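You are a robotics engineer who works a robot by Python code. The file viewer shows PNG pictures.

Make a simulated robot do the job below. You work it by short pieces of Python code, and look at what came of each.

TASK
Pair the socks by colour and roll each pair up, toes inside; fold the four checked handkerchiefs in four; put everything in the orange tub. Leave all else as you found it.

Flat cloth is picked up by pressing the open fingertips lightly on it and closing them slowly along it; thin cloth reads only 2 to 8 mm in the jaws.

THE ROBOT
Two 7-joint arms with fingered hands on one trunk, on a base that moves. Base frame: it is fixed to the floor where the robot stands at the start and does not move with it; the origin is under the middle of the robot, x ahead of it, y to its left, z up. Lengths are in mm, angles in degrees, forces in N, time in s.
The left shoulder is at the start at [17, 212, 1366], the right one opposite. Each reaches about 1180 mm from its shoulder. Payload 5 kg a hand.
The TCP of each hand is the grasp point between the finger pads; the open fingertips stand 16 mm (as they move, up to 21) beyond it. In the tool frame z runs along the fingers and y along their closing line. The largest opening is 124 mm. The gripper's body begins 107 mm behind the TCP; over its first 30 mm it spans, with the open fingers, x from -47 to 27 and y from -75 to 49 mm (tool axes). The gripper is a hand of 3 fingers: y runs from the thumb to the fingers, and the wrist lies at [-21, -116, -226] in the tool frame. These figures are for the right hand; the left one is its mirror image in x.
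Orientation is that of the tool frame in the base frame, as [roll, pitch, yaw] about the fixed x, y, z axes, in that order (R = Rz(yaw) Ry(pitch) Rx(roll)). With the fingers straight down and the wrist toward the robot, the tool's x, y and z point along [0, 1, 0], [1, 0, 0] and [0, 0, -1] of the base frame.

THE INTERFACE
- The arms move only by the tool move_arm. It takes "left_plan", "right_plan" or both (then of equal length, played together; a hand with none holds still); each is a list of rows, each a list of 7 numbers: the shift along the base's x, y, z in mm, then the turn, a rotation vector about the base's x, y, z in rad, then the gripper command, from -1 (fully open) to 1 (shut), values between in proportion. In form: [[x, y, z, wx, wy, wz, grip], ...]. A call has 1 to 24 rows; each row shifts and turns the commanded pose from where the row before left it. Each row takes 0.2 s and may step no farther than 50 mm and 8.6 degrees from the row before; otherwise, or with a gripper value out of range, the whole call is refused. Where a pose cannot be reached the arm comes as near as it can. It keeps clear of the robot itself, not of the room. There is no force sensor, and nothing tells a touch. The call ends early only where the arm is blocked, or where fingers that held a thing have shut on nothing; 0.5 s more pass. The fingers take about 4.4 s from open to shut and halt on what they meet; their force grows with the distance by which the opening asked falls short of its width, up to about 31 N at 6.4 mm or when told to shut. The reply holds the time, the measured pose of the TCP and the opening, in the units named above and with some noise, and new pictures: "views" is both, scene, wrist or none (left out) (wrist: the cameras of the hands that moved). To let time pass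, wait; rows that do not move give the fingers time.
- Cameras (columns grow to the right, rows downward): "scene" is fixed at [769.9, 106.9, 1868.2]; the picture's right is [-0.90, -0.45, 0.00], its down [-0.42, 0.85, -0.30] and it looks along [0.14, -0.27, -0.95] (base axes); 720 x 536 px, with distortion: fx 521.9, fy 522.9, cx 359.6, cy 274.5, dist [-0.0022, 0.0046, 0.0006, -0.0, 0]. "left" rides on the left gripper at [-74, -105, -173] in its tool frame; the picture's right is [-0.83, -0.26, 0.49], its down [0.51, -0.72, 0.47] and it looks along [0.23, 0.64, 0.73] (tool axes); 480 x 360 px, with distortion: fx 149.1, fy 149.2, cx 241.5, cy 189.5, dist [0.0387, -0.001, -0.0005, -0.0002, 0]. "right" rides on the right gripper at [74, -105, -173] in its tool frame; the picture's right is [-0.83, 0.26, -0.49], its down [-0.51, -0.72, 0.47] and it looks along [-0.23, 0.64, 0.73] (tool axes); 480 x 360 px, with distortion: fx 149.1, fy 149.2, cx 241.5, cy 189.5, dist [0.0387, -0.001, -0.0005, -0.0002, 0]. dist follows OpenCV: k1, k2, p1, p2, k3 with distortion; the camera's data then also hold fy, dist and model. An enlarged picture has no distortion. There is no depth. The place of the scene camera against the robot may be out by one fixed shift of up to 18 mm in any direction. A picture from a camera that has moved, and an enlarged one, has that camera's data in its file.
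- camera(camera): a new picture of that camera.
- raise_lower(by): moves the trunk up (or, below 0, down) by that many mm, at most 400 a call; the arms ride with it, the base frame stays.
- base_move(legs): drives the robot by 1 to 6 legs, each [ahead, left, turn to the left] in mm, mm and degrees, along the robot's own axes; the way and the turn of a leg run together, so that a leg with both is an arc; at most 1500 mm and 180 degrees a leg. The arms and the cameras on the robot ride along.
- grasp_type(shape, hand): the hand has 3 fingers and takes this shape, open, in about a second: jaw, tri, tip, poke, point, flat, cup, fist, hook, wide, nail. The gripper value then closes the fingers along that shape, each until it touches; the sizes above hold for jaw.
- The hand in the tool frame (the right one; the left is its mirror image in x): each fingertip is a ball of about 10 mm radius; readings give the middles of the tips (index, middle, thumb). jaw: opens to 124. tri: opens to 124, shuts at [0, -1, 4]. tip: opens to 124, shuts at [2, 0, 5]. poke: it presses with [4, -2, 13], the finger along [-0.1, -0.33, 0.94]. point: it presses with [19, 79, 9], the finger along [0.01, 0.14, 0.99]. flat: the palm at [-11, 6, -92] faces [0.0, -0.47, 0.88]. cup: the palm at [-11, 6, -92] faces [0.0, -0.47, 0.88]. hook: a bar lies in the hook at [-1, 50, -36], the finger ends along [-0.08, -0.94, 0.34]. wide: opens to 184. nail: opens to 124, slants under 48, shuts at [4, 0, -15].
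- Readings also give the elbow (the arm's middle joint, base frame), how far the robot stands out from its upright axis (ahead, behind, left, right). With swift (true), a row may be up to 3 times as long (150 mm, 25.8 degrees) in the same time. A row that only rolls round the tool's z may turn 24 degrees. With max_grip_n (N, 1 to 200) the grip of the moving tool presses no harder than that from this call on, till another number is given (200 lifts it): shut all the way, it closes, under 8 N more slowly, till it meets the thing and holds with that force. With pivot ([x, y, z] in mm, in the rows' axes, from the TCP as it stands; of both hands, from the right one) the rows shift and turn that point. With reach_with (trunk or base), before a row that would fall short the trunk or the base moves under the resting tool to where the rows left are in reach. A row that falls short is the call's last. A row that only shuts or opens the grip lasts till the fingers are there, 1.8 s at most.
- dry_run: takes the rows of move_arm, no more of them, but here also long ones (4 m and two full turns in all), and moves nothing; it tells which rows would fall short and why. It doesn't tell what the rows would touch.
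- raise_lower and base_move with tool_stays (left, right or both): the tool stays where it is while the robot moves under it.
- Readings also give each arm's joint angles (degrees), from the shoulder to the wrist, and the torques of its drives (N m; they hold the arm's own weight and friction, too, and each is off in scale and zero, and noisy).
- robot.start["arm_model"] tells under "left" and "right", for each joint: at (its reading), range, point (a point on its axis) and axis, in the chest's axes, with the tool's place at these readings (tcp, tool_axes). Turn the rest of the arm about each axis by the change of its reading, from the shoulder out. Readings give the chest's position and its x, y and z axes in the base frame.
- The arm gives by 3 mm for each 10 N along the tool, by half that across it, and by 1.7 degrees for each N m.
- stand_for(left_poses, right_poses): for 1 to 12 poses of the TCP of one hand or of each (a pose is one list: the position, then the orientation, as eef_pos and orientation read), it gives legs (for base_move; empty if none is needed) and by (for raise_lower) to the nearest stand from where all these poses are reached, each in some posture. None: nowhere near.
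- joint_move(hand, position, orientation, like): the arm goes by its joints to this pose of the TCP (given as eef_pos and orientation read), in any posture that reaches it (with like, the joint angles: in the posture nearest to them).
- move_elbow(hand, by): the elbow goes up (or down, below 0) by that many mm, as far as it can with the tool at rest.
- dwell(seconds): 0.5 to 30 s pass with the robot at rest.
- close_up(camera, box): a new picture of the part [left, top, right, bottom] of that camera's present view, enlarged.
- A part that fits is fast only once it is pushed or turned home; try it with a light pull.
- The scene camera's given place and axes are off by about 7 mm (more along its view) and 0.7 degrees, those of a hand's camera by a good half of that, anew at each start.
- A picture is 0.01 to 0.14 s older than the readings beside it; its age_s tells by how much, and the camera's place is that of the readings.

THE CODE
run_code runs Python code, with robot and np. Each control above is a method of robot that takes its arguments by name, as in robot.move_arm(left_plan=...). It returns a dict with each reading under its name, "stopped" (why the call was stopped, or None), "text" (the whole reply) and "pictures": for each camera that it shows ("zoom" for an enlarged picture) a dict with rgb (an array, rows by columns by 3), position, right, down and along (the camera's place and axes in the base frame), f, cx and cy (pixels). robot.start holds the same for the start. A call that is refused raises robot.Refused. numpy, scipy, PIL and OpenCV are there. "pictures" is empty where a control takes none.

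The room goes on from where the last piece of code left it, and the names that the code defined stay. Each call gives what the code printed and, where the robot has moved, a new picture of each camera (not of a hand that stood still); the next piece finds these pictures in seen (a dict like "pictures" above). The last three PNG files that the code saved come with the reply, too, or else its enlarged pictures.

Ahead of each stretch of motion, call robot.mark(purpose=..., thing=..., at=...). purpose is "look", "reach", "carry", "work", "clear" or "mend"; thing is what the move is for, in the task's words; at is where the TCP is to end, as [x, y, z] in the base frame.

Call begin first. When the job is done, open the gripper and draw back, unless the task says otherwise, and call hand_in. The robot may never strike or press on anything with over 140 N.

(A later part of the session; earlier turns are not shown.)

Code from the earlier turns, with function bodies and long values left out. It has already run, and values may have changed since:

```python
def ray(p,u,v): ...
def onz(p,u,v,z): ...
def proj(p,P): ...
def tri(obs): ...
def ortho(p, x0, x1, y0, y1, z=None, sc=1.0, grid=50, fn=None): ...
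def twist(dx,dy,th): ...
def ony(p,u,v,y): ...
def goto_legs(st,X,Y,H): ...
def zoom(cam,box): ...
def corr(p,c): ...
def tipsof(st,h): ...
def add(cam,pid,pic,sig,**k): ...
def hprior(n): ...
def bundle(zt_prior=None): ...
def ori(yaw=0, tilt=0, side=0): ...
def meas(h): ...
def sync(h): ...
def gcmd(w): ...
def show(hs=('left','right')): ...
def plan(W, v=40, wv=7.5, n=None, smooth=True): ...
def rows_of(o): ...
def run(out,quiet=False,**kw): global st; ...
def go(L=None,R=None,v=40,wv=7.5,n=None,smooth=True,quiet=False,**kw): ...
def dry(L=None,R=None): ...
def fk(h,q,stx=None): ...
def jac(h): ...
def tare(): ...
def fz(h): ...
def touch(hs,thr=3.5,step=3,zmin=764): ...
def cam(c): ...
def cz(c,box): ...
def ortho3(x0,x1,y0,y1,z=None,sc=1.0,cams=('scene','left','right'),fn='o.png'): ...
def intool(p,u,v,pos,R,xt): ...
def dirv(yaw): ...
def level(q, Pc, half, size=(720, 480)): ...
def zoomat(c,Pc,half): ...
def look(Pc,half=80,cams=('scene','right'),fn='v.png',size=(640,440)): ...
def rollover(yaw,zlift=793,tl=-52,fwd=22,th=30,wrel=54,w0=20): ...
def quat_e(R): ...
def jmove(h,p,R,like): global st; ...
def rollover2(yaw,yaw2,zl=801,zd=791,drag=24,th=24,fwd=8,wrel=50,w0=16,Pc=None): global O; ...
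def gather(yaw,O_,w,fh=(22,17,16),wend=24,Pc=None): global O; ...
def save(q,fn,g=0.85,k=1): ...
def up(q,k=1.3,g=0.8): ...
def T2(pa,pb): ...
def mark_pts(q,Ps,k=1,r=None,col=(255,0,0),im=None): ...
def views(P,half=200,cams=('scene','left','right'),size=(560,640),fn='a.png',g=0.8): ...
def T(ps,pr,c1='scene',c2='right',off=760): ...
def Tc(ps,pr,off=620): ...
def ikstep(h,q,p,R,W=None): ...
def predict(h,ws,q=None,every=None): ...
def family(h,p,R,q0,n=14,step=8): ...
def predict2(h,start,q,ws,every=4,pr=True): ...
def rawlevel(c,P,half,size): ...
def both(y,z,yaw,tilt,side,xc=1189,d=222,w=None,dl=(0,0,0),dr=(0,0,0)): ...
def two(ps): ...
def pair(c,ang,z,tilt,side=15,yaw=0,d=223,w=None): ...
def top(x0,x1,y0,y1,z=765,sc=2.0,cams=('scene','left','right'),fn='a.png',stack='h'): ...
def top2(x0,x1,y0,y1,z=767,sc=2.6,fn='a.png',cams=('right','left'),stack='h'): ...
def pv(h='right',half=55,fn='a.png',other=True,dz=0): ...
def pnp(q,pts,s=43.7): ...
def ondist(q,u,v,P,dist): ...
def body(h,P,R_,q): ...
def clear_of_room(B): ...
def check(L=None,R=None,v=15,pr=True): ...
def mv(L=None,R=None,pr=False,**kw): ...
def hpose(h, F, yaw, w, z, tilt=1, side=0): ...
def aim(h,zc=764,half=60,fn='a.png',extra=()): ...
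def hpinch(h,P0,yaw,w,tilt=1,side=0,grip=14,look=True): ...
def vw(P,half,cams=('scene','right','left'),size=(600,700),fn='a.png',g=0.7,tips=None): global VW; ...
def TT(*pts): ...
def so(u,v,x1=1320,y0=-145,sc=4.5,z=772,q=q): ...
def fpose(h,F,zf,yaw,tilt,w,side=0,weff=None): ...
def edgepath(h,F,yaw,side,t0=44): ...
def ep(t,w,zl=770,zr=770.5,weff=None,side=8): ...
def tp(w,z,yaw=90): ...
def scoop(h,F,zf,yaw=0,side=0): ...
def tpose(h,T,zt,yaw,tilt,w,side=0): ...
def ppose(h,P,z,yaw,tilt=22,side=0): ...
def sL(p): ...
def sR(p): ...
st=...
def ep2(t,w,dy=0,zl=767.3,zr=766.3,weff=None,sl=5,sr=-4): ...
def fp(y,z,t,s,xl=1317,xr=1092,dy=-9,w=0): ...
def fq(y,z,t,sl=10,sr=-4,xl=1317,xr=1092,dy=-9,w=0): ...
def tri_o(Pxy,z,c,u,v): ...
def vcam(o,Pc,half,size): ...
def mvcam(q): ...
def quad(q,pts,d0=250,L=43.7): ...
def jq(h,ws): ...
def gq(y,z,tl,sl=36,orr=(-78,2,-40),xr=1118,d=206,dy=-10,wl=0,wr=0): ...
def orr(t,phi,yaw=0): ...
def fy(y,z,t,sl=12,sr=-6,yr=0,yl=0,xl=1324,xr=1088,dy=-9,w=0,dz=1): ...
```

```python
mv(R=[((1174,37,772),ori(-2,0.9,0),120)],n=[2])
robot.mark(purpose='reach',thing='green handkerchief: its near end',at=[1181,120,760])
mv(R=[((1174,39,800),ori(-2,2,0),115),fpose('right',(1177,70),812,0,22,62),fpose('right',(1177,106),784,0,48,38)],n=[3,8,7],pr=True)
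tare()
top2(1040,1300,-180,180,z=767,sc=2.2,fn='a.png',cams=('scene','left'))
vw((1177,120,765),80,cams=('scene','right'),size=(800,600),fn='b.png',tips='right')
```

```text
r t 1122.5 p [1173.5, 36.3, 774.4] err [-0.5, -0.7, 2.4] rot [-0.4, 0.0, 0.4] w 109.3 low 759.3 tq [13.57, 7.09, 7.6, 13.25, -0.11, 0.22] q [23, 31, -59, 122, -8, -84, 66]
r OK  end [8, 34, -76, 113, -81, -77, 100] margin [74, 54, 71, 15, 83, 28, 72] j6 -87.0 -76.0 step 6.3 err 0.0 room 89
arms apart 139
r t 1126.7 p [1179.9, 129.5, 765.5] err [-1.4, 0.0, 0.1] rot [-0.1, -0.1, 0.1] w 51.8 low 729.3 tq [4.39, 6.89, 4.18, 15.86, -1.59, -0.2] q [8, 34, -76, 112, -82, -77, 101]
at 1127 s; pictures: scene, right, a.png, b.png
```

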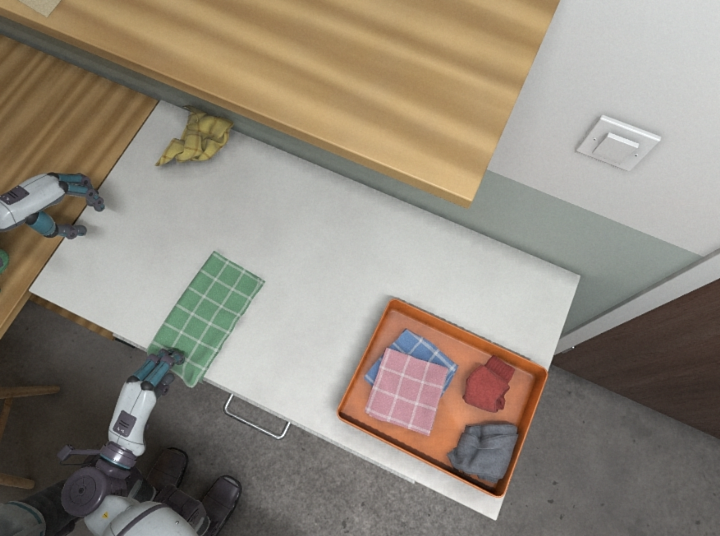

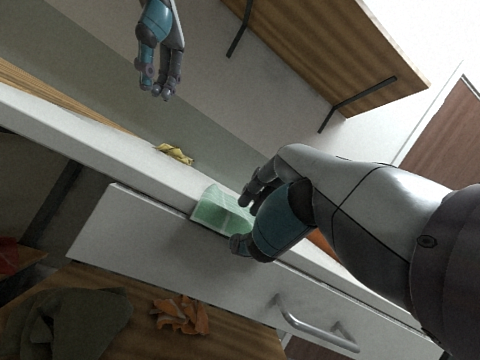

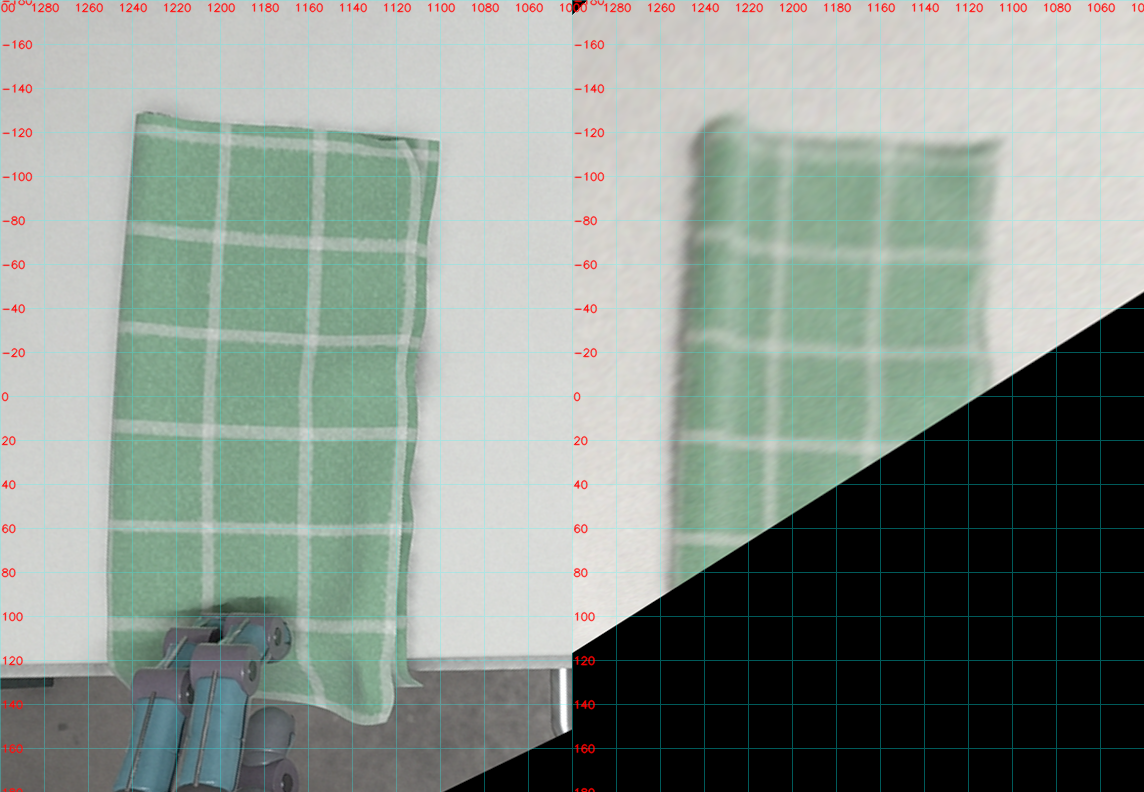

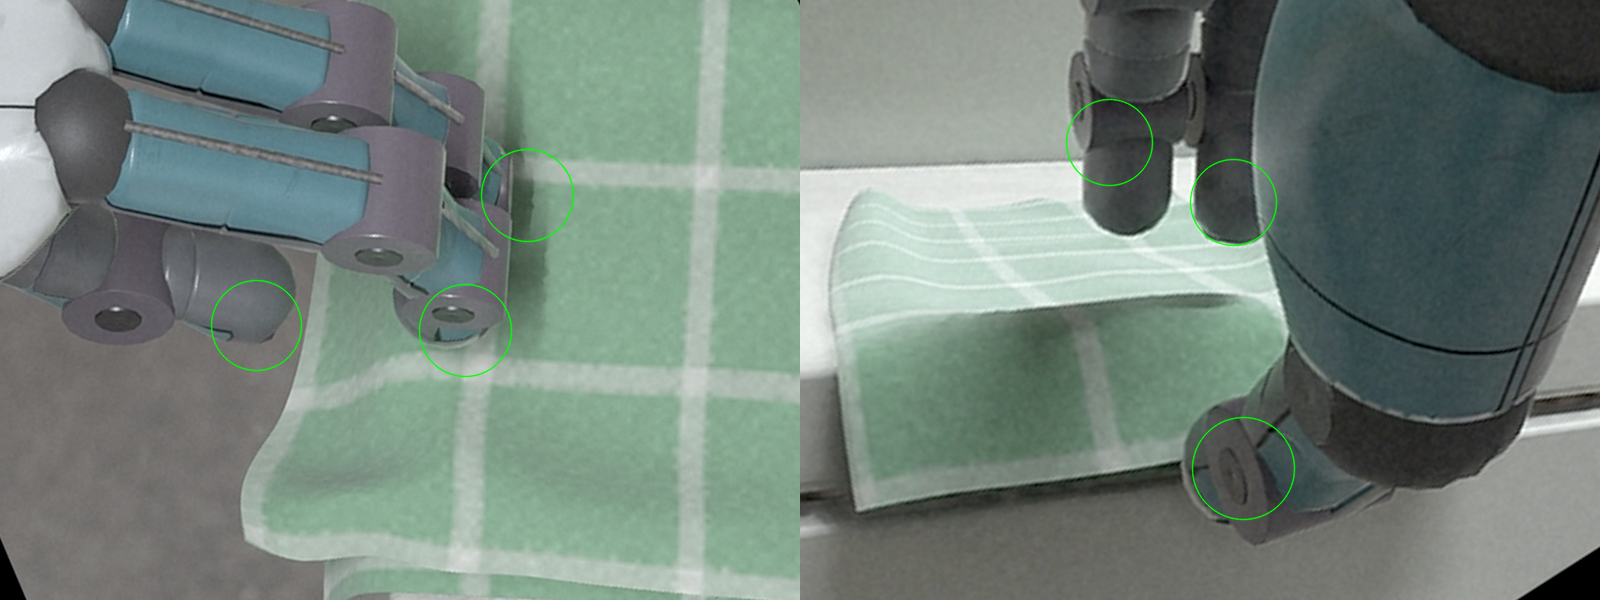

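```python
print(tipsof(st,'right').round(1))
vw((1200,125,755),70,cams=('scene','right'),size=(900,700),fn='b.png')
```

```text
[[1188.6   95.6  795.5]
 [1164.6  106.5  783. ]
 [1179.5  149.4  739.3]]
at 1127 s; pictures: b.png
```

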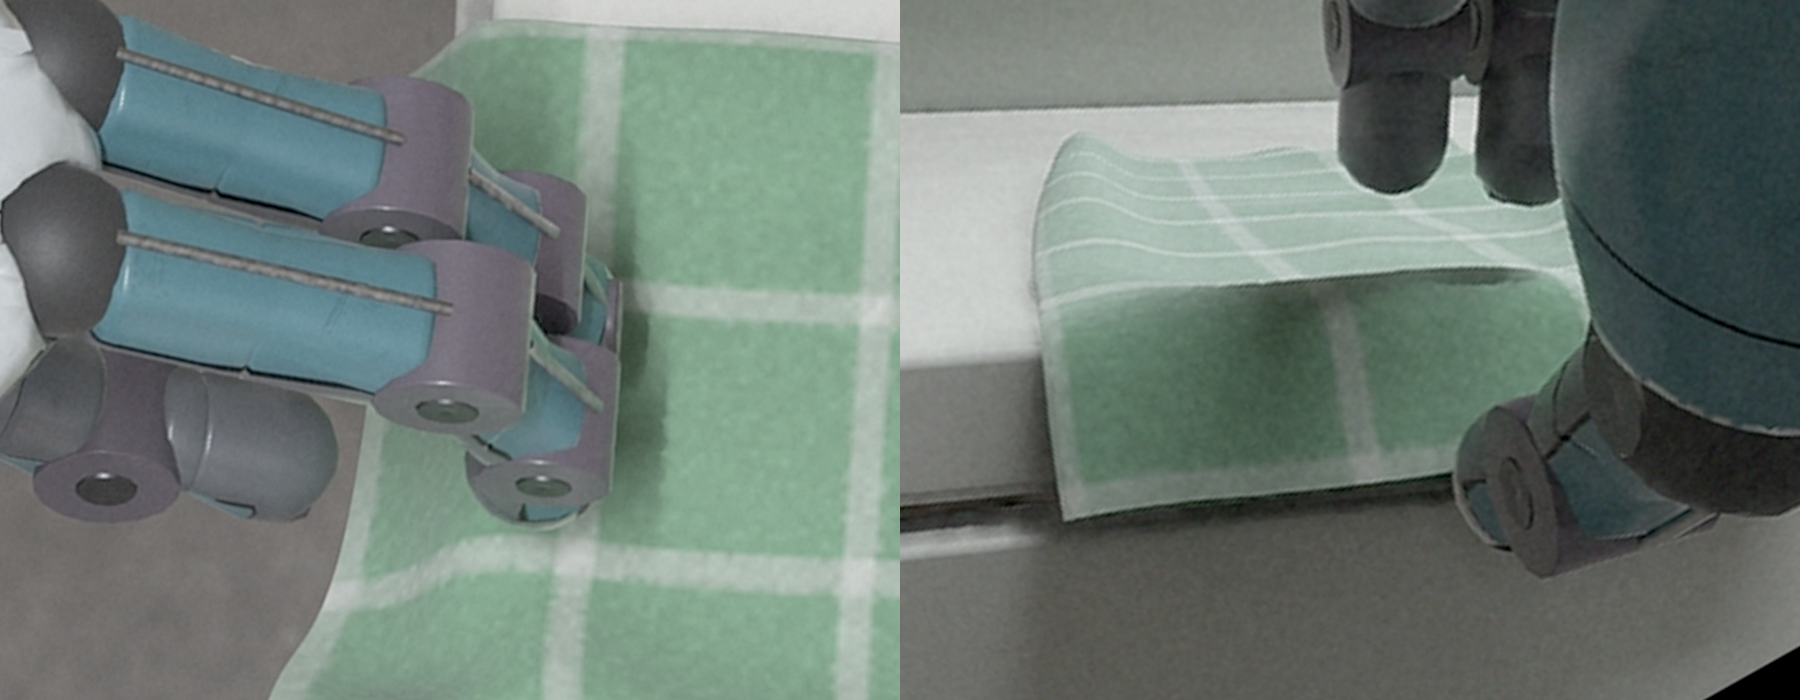

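```python
mv(R=[fpose('right',(1177,108),766.8,0,48,38)],n=[4])
print(fz('right'),tipsof(st,'right').round(1))
vw((1195,125,755),70,cams=('scene','right'),size=(900,700),fn='b.png')
```

```text
r t 1128.4 p [1180.3, 131.6, 749.8] err [-1.0, 0.1, 1.6] rot [-0.1, -0.1, 0.1] w 40.0 low 715.0 tq [2.84, 7.23, 3.39, 13.44, -0.92, -0.32] q [8, 34, -76, 110, -82, -77, 102]
3.4 [[1188.2  109.   767.8]
 [1165.3  108.4  768.1]
 [1180.1  148.3  725. ]]
at 1129 s; pictures: scene, right, b.png
```

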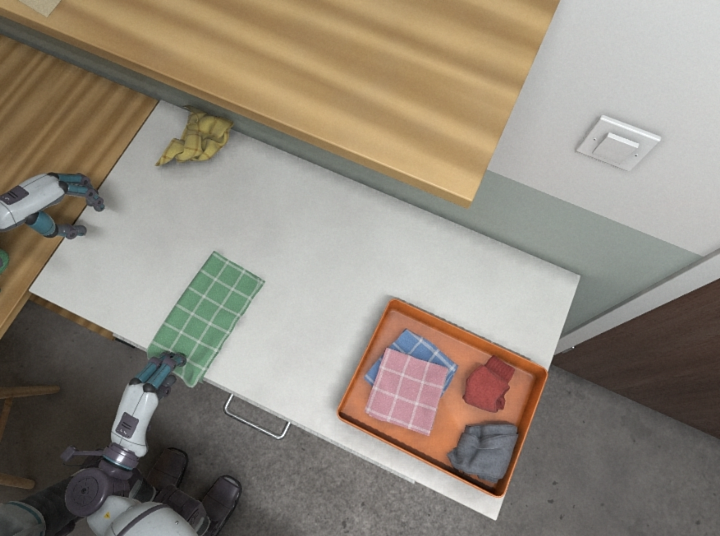

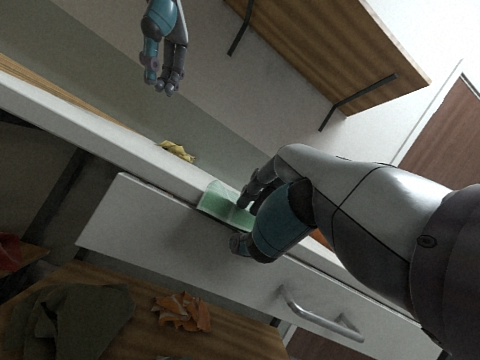

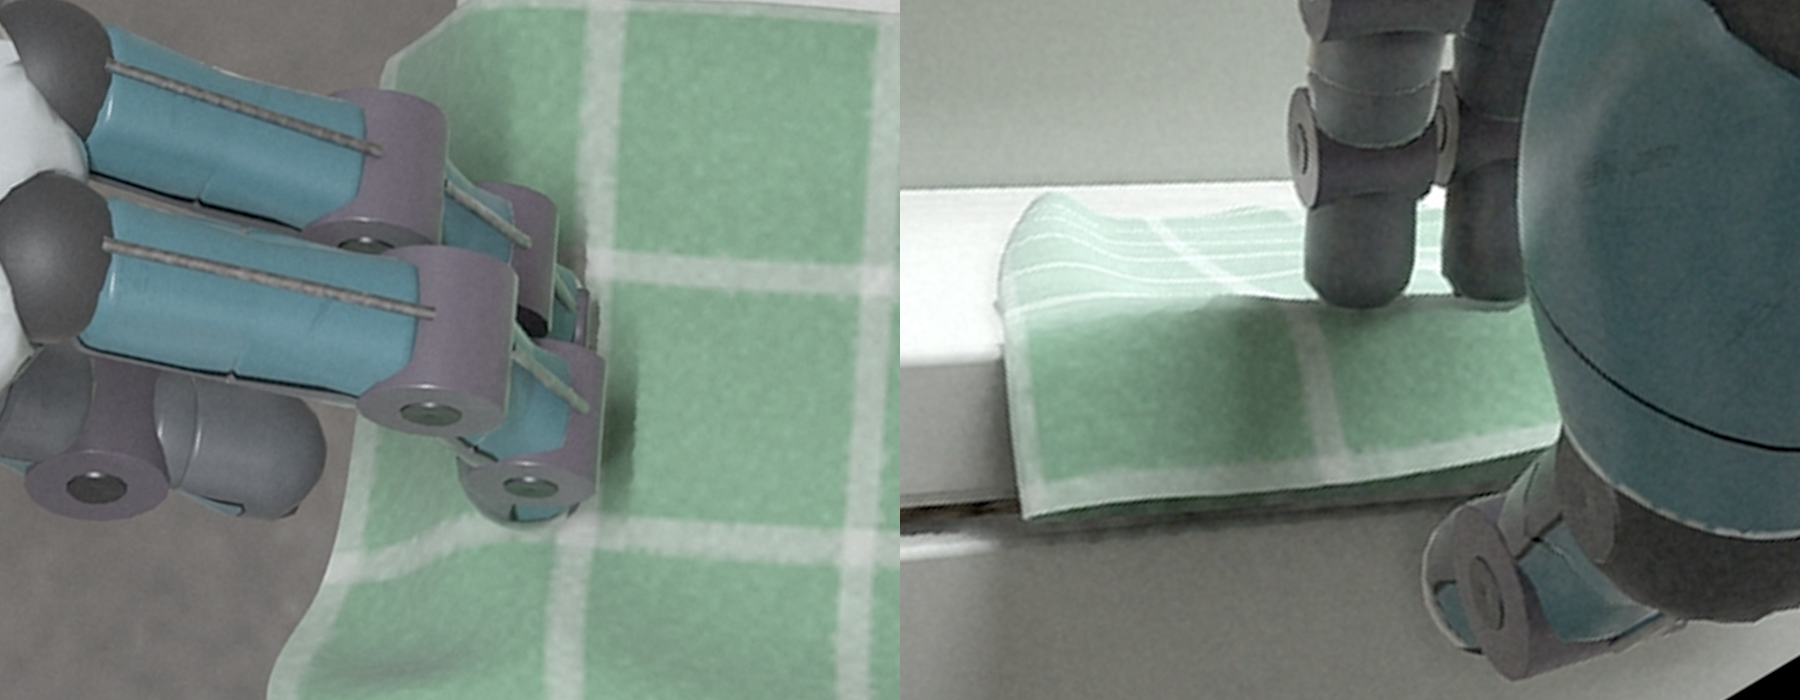

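```python
robot.mark(purpose='mend',thing='green handkerchief: less overhang',at=[1181,121,749])
mv(R=[fpose('right',(1177,96),767.2,0,46,38)],n=[3])
print(fz('right'),tipsof(st,'right').round(1))
vw((1195,120,755),70,cams=('scene','right'),size=(900,700),fn='b.png')
```

```text
r t 1130.1 p [1180.2, 120.7, 751.4] err [-1.1, 0.6, 1.9] rot [-0.5, 0.0, -0.1] w 38.7 low 717.1 tq [3.58, 7.2, 3.69, 14.0, -0.41, -0.05] q [9, 34, -75, 111, -80, -76, 101]
4.2 [[1188.1   97.6  768.8]
 [1164.1   98.5  768.2]
 [1180.   138.1  727.1]]
at 1130 s; pictures: scene, right, b.png
```

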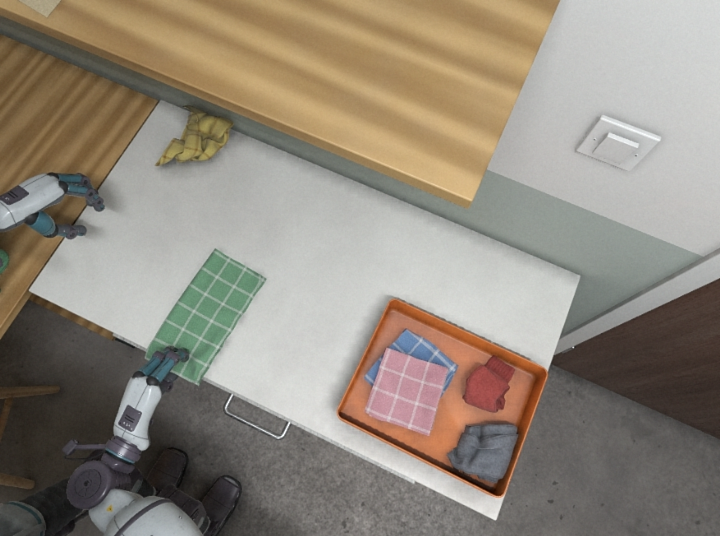

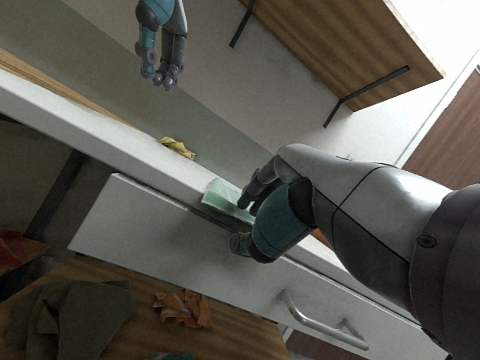

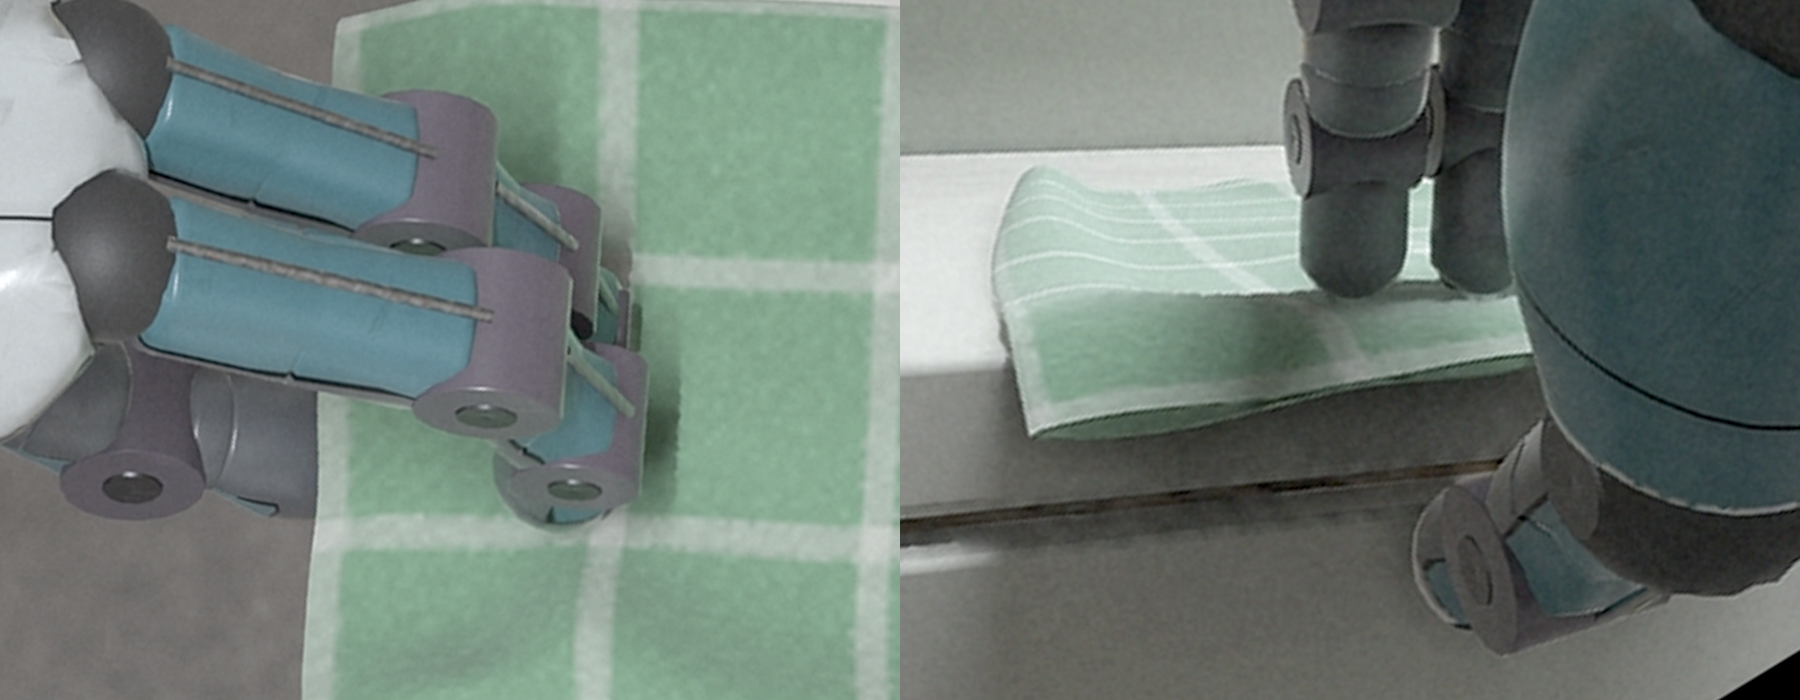

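```python
robot.mark(purpose='reach',thing='green handkerchief: pinch its near end',at=[1181,122,763])
SC=scoop('right',(1177,108),767)
mv(R=[fpose('right',(1177,98),774,0,48,36),fpose('right',(1177,109),772,0,58,24),SC[1],SC[2],SC[3]],n=[2,4,3,3,3],max_grip_n=15)
print(fz('right'),tipsof(st,'right').round(1))
vw((1195,120,760),70,cams=('scene','right'),size=(900,700),fn='b.png')
top2(1040,1300,-180,180,z=767,sc=2.2,fn='a.png',cams=('scene','left'))
```

```text
r t 1133.9 p [1180.3, 122.8, 762.9] err [-1.0, 0.5, 0.3] rot [-0.2, -0.0, 0.1] w 6.1 low 745.6 tq [3.76, 6.55, 3.75, 14.85, -1.54, -0.5] q [9, 34, -77, 109, -87, -78, 104]
0.5 [[1188.2  112.8  769.9]
 [1164.5  114.8  769. ]
 [1181.4  126.   755.6]]
at 1134 s; pictures: scene, right, b.png, a.png
```

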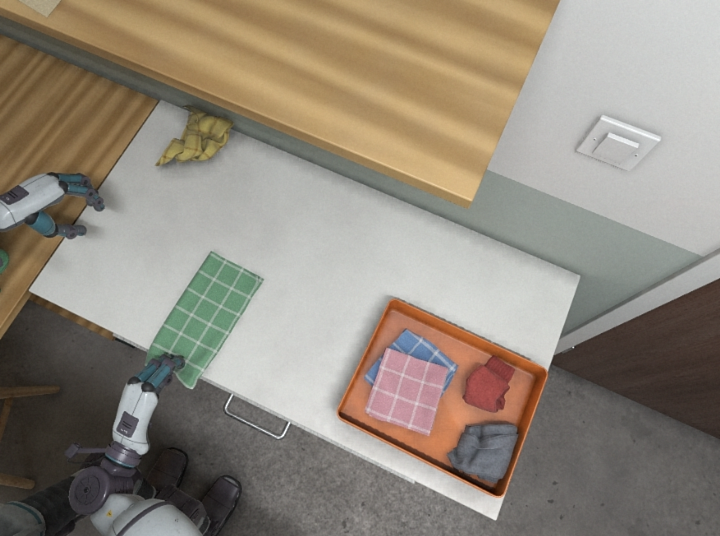

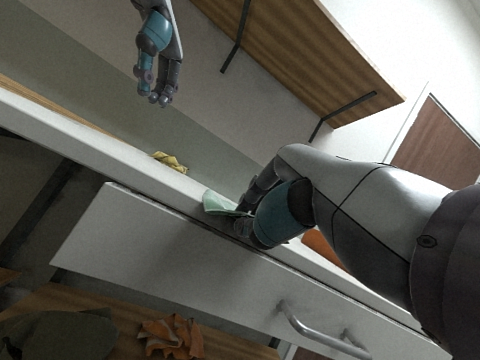

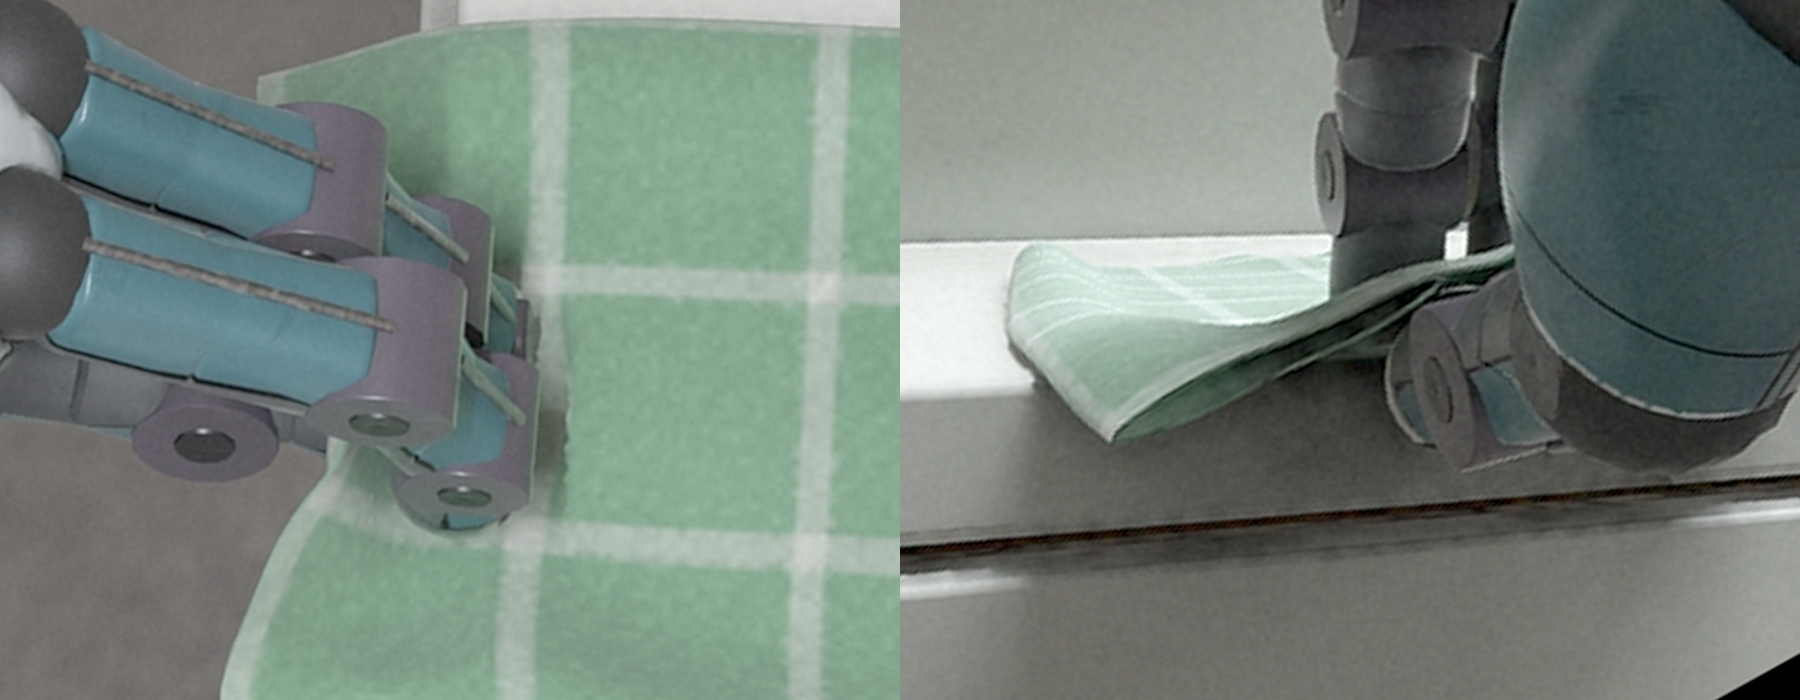

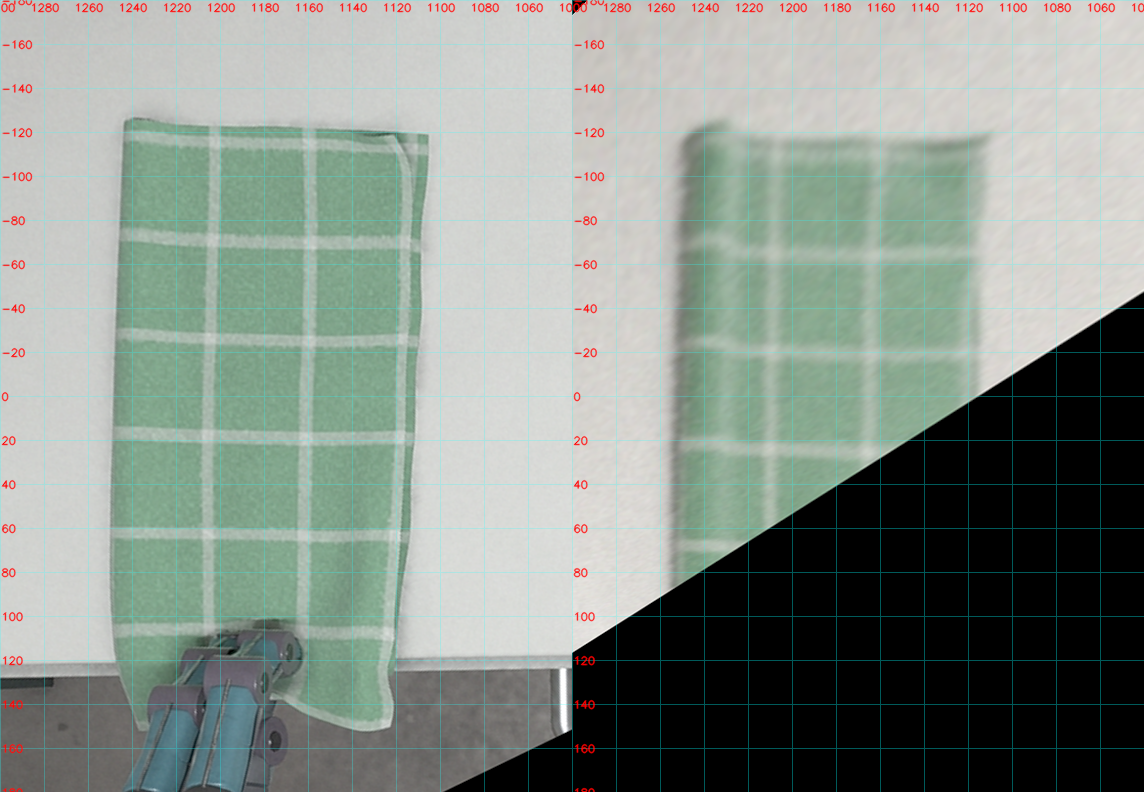

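```python
robot.mark(purpose='work',thing='green handkerchief: second fold',at=[1173,-87,793])
Wf=[((1181,119,780),ori(0,36,0),0),((1180,96,812),ori(0,12,0),0),((1178,54,836),ori(-1,-2,0),0),((1176,10,842),ori(-2,-12,0),0),((1174,-44,825),ori(-2,-20,0),0),((1173,-86,793),ori(-2,-25,0),0)]
mv(R=Wf,v=22,pr=True)
top2(1040,1300,-180,80,z=769,sc=2.4,fn='a.png',cams=('scene','left','right'))
vw((1175,-70,780),100,cams=('left','right'),size=(900,600),fn='b.png')
```

```text
r OK  end [37, 20, -45, 99, 24, -96, 48] margin [75, 43, 70, 13, 77, 16, 68] j6 -99.0 -75.0 step 6.5 err 0.0 room 77
arms apart 117
r t 1138.3 p [1171.6, -86.0, 793.1] err [-1.4, 0.0, 0.1] rot [0.1, 0.1, 0.2] w 2.2 low 774.4 tq [28.85, 2.9, 10.81, 13.1, -0.06, 0.53] q [38, 20, -45, 99, 25, -96, 48]
at 1138 s; pictures: scene, right, a.png, b.png
```

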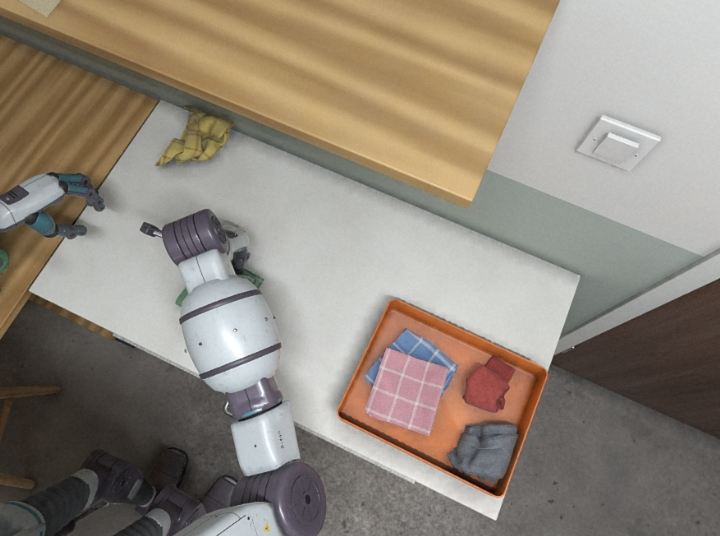

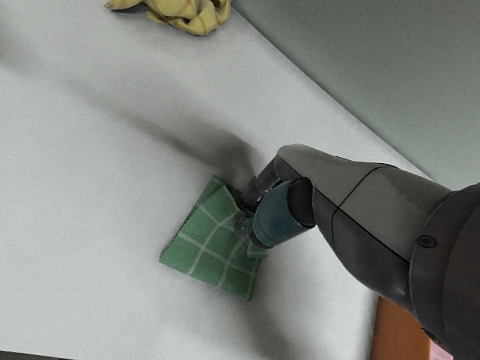

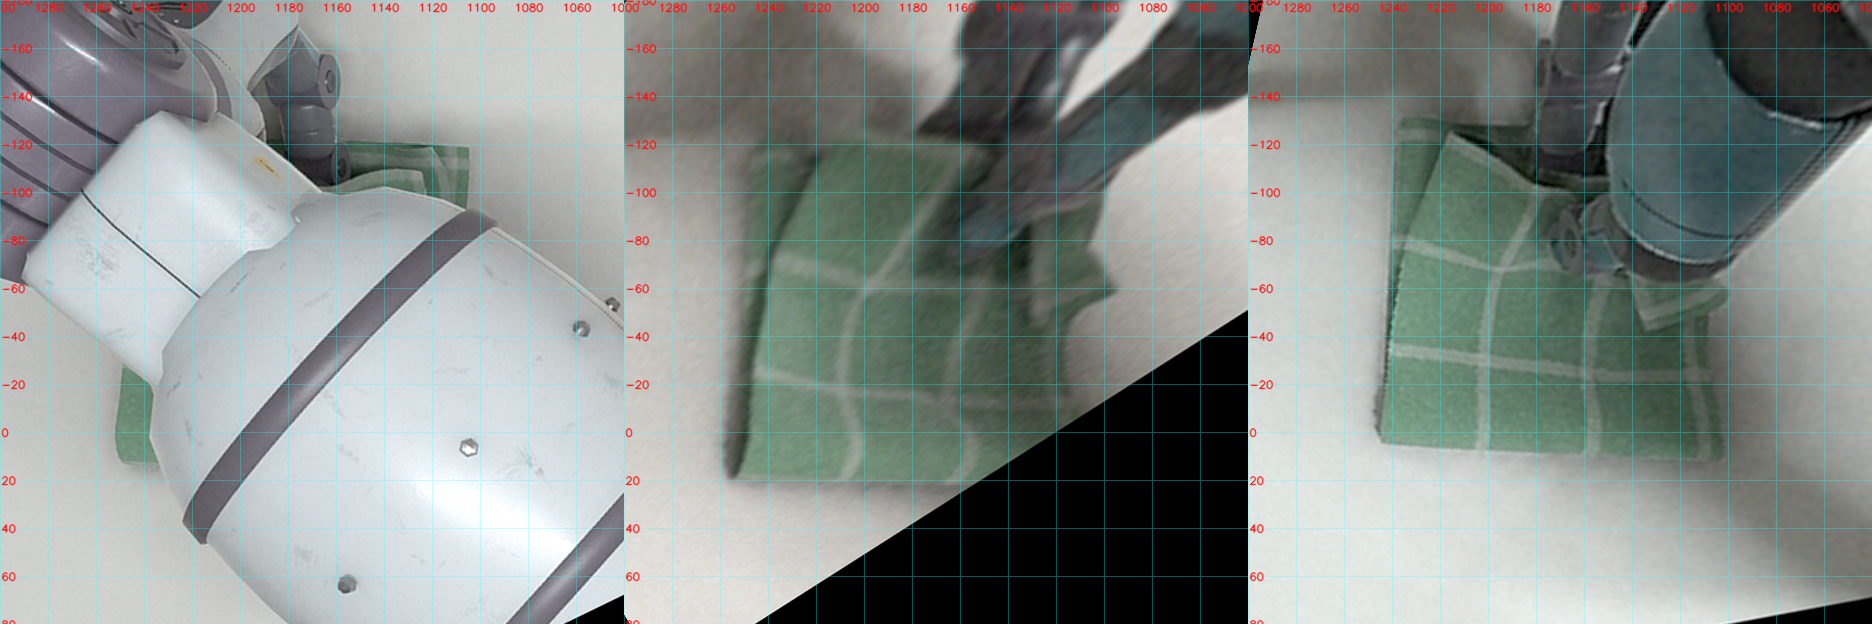

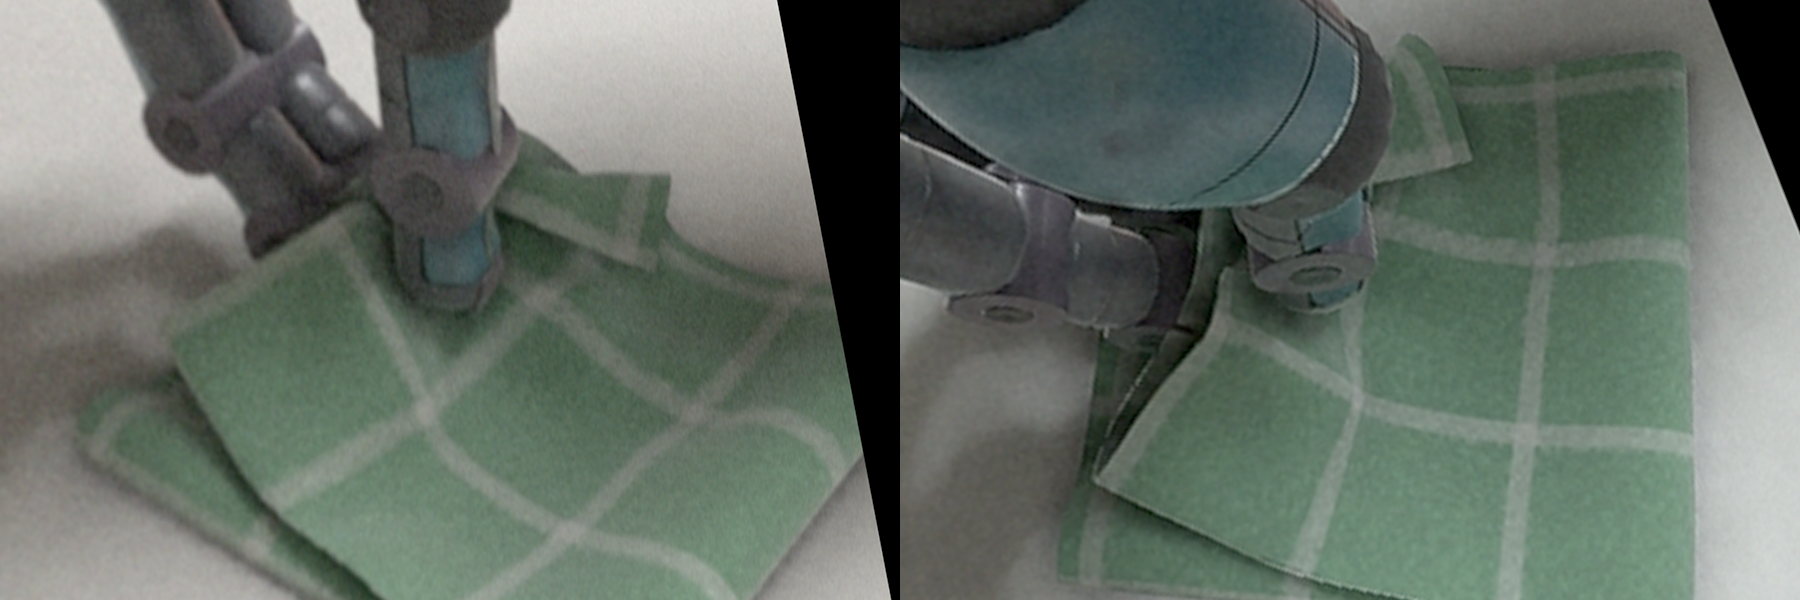

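```python
mv(R=[((1173,-93,795),ori(-2,-36,0),0)],n=[3],pr=True)
vw((1150,-80,780),80,cams=('left','right'),size=(900,600),fn='a.png')
robot.mark(purpose='clear',thing='green handkerchief',at=[1172,-115,835])
mv(R=[((1173,-105,801),ori(-2,-20,0),26),((1172,-114,835),ori(-2,-6,0),38)],n=[5,4])
top2(1040,1300,-180,80,z=769,sc=2.4,fn='c.png',cams=('scene','left','right'))
vw((1160,-70,775),100,cams=('left','right'),size=(900,600),fn='b.png')
```

```text
r OK  end [41, 17, -43, 91, 32, -102, 45] margin [103, 40, 102, 45, 132, 13, 124] j6 -102.0 -96.0 step 3.0 err 0.0 room 65
arms apart 156
r t 1139.5 p [1172.0, -92.6, 795.2] err [-1.0, 0.4, 0.2] rot [-0.3, -0.2, 0.1] w 2.2 low 775.6 tq [31.44, 1.94, 10.63, 13.78, 0.15, 0.42] q [41, 17, -43, 91, 32, -101, 44]
r t 1141.8 p [1170.9, -113.9, 835.5] err [-1.1, 0.1, 0.5] rot [-0.1, -0.2, 0.1] w 37.4 low 817.5 tq [27.05, 3.68, 11.33, 13.28, -0.58, 0.82] q [36, 24, -48, 109, 11, -88, 52]
at 1142 s; pictures: scene, right, a.png, c.png, b.png
```

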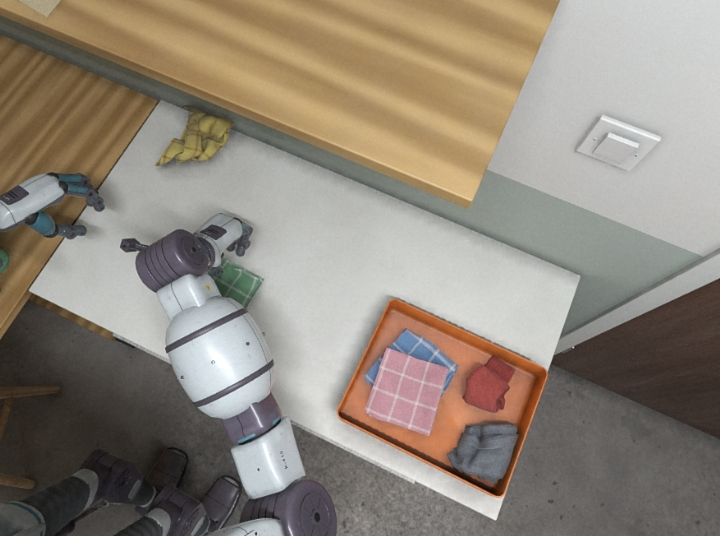

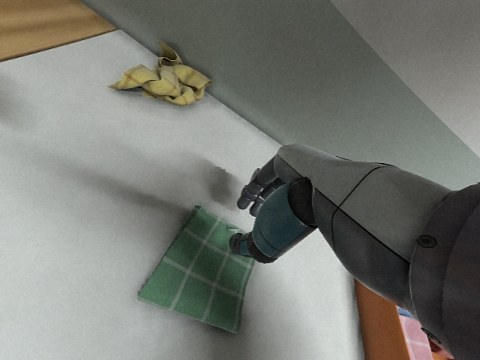

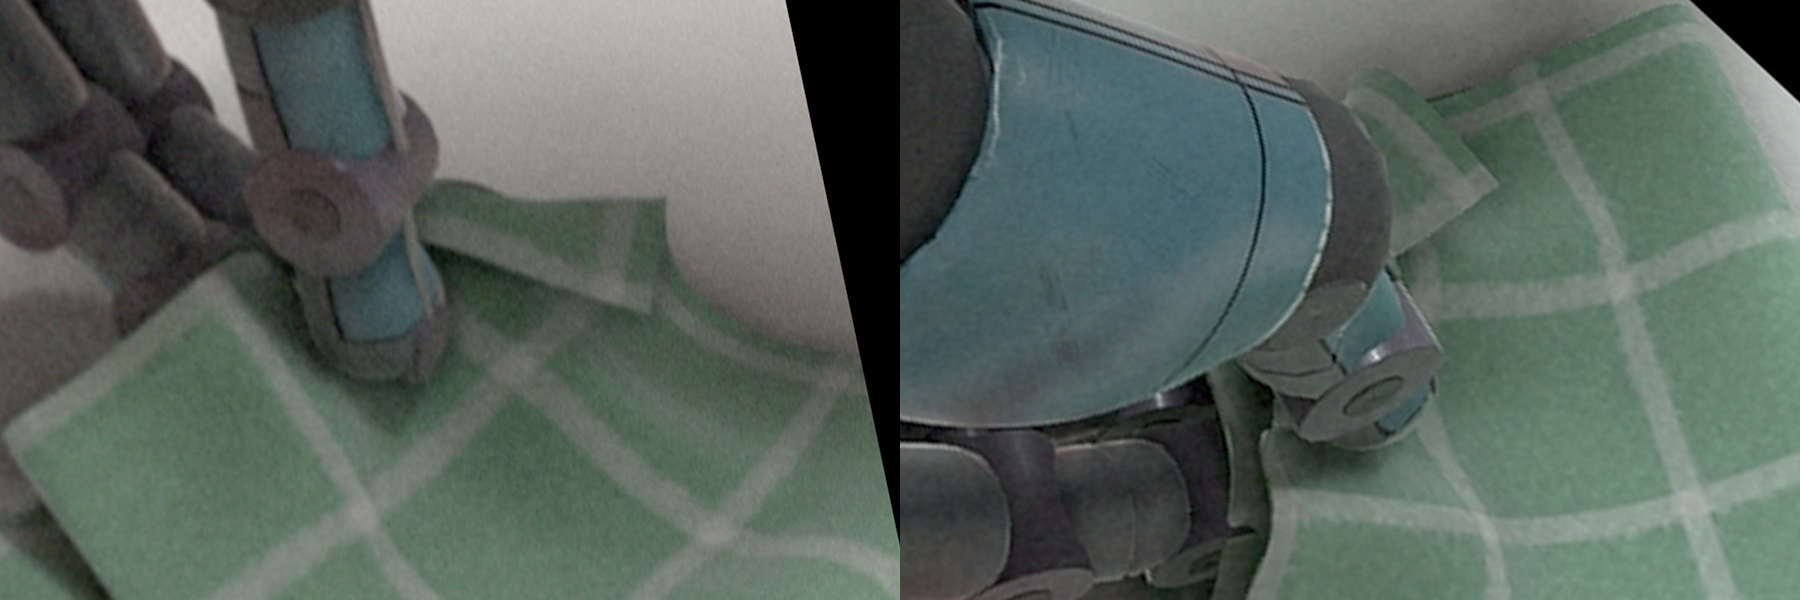

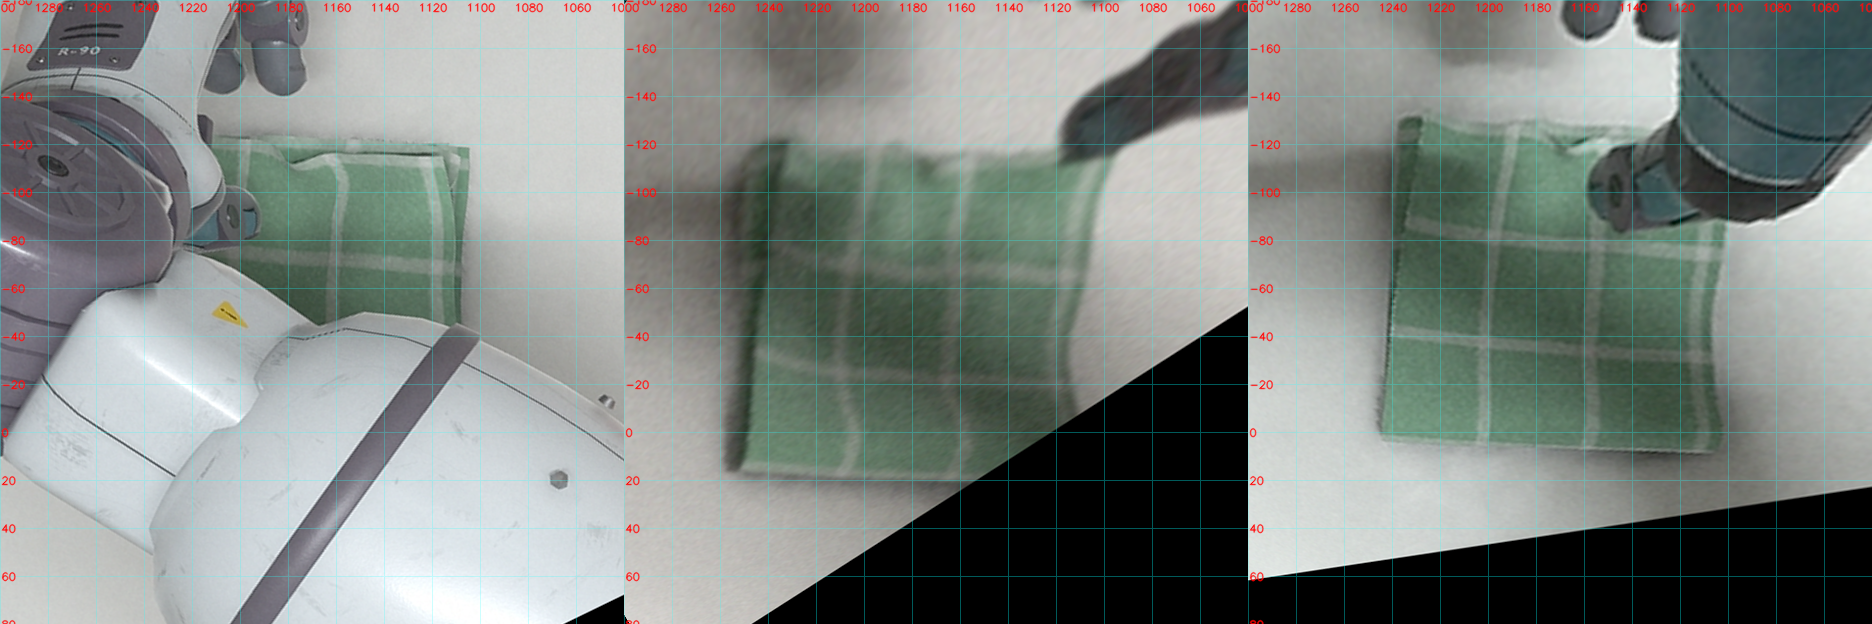

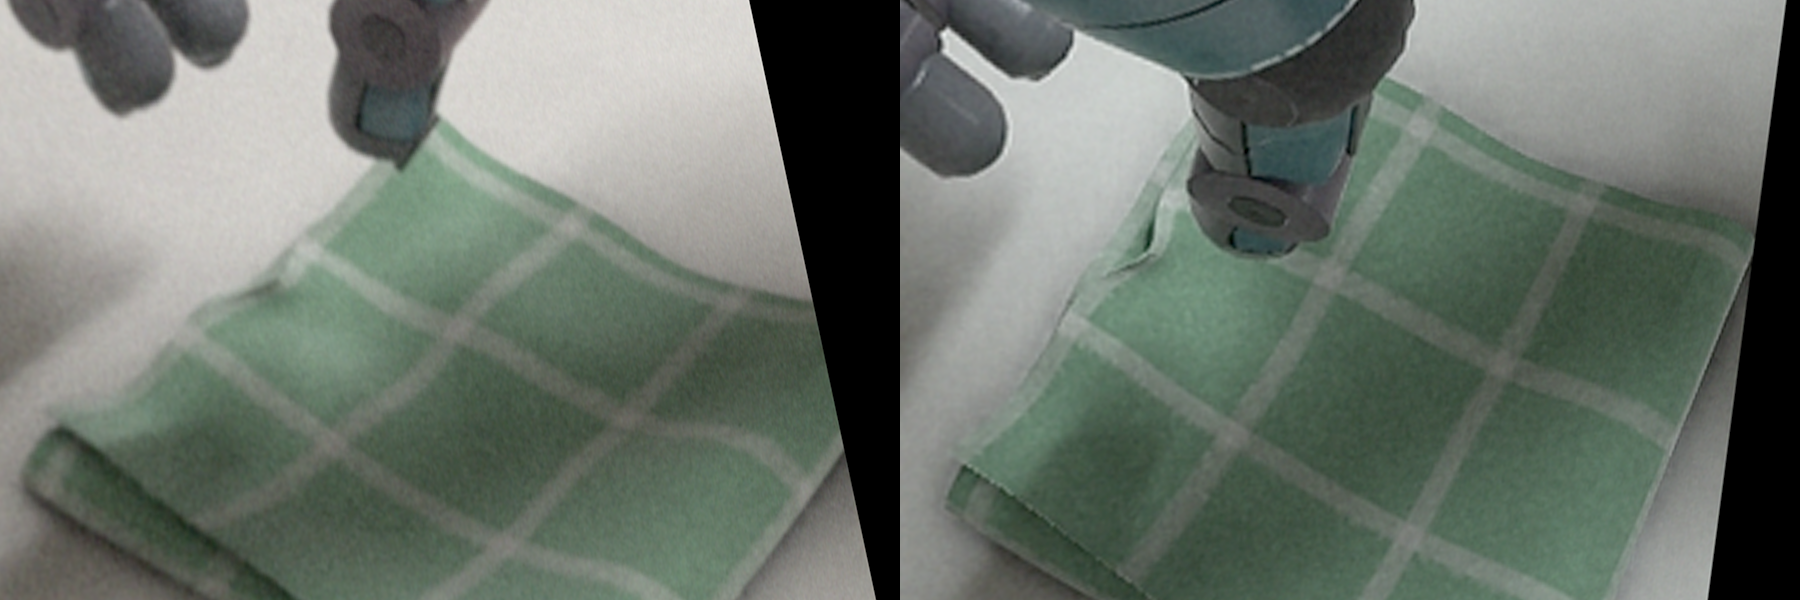

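```python
robot.mark(purpose='reach',thing='green handkerchief, folded',at=[1177,-8,776])
mv(R=[fpose('right',(1172,-60),805,-3,-3,38),fpose('right',(1172,-37),787,-3,-3,38)],v=30)
tare()
mv(R=[fpose('right',(1172,-37),769.2,-3,-3,38)],n=[4])
print(fz('right'),tipsof(st,'right').round(1))
top2(1040,1300,-180,80,z=767,sc=2.4,fn='a.png',cams=('scene','right','left'))
```

```text
r t 1143.0 p [1176.7, -7.3, 794.0] err [-1.1, 0.8, 0.5] rot [-0.3, -0.2, 0.1] w 38.0 low 777.6 tq [19.88, 4.84, 9.86, 14.39, -0.71, 0.87] q [25, 27, -53, 119, -1, -87, 60]
r t 1144.2 p [1176.8, -8.4, 778.0] err [-1.0, -0.3, 2.3] rot [-0.4, -0.1, 0.1] w 38.2 low 761.1 tq [16.4, 5.95, 8.12, 12.46, -0.23, 0.44] q [25, 27, -53, 117, -2, -85, 61]
5.6 [[1183.9  -36.9  771.1]
 [1159.5  -36.1  771.7]
 [1177.1   21.4  775.9]]
at 1144 s; pictures: scene, right, a.png
```

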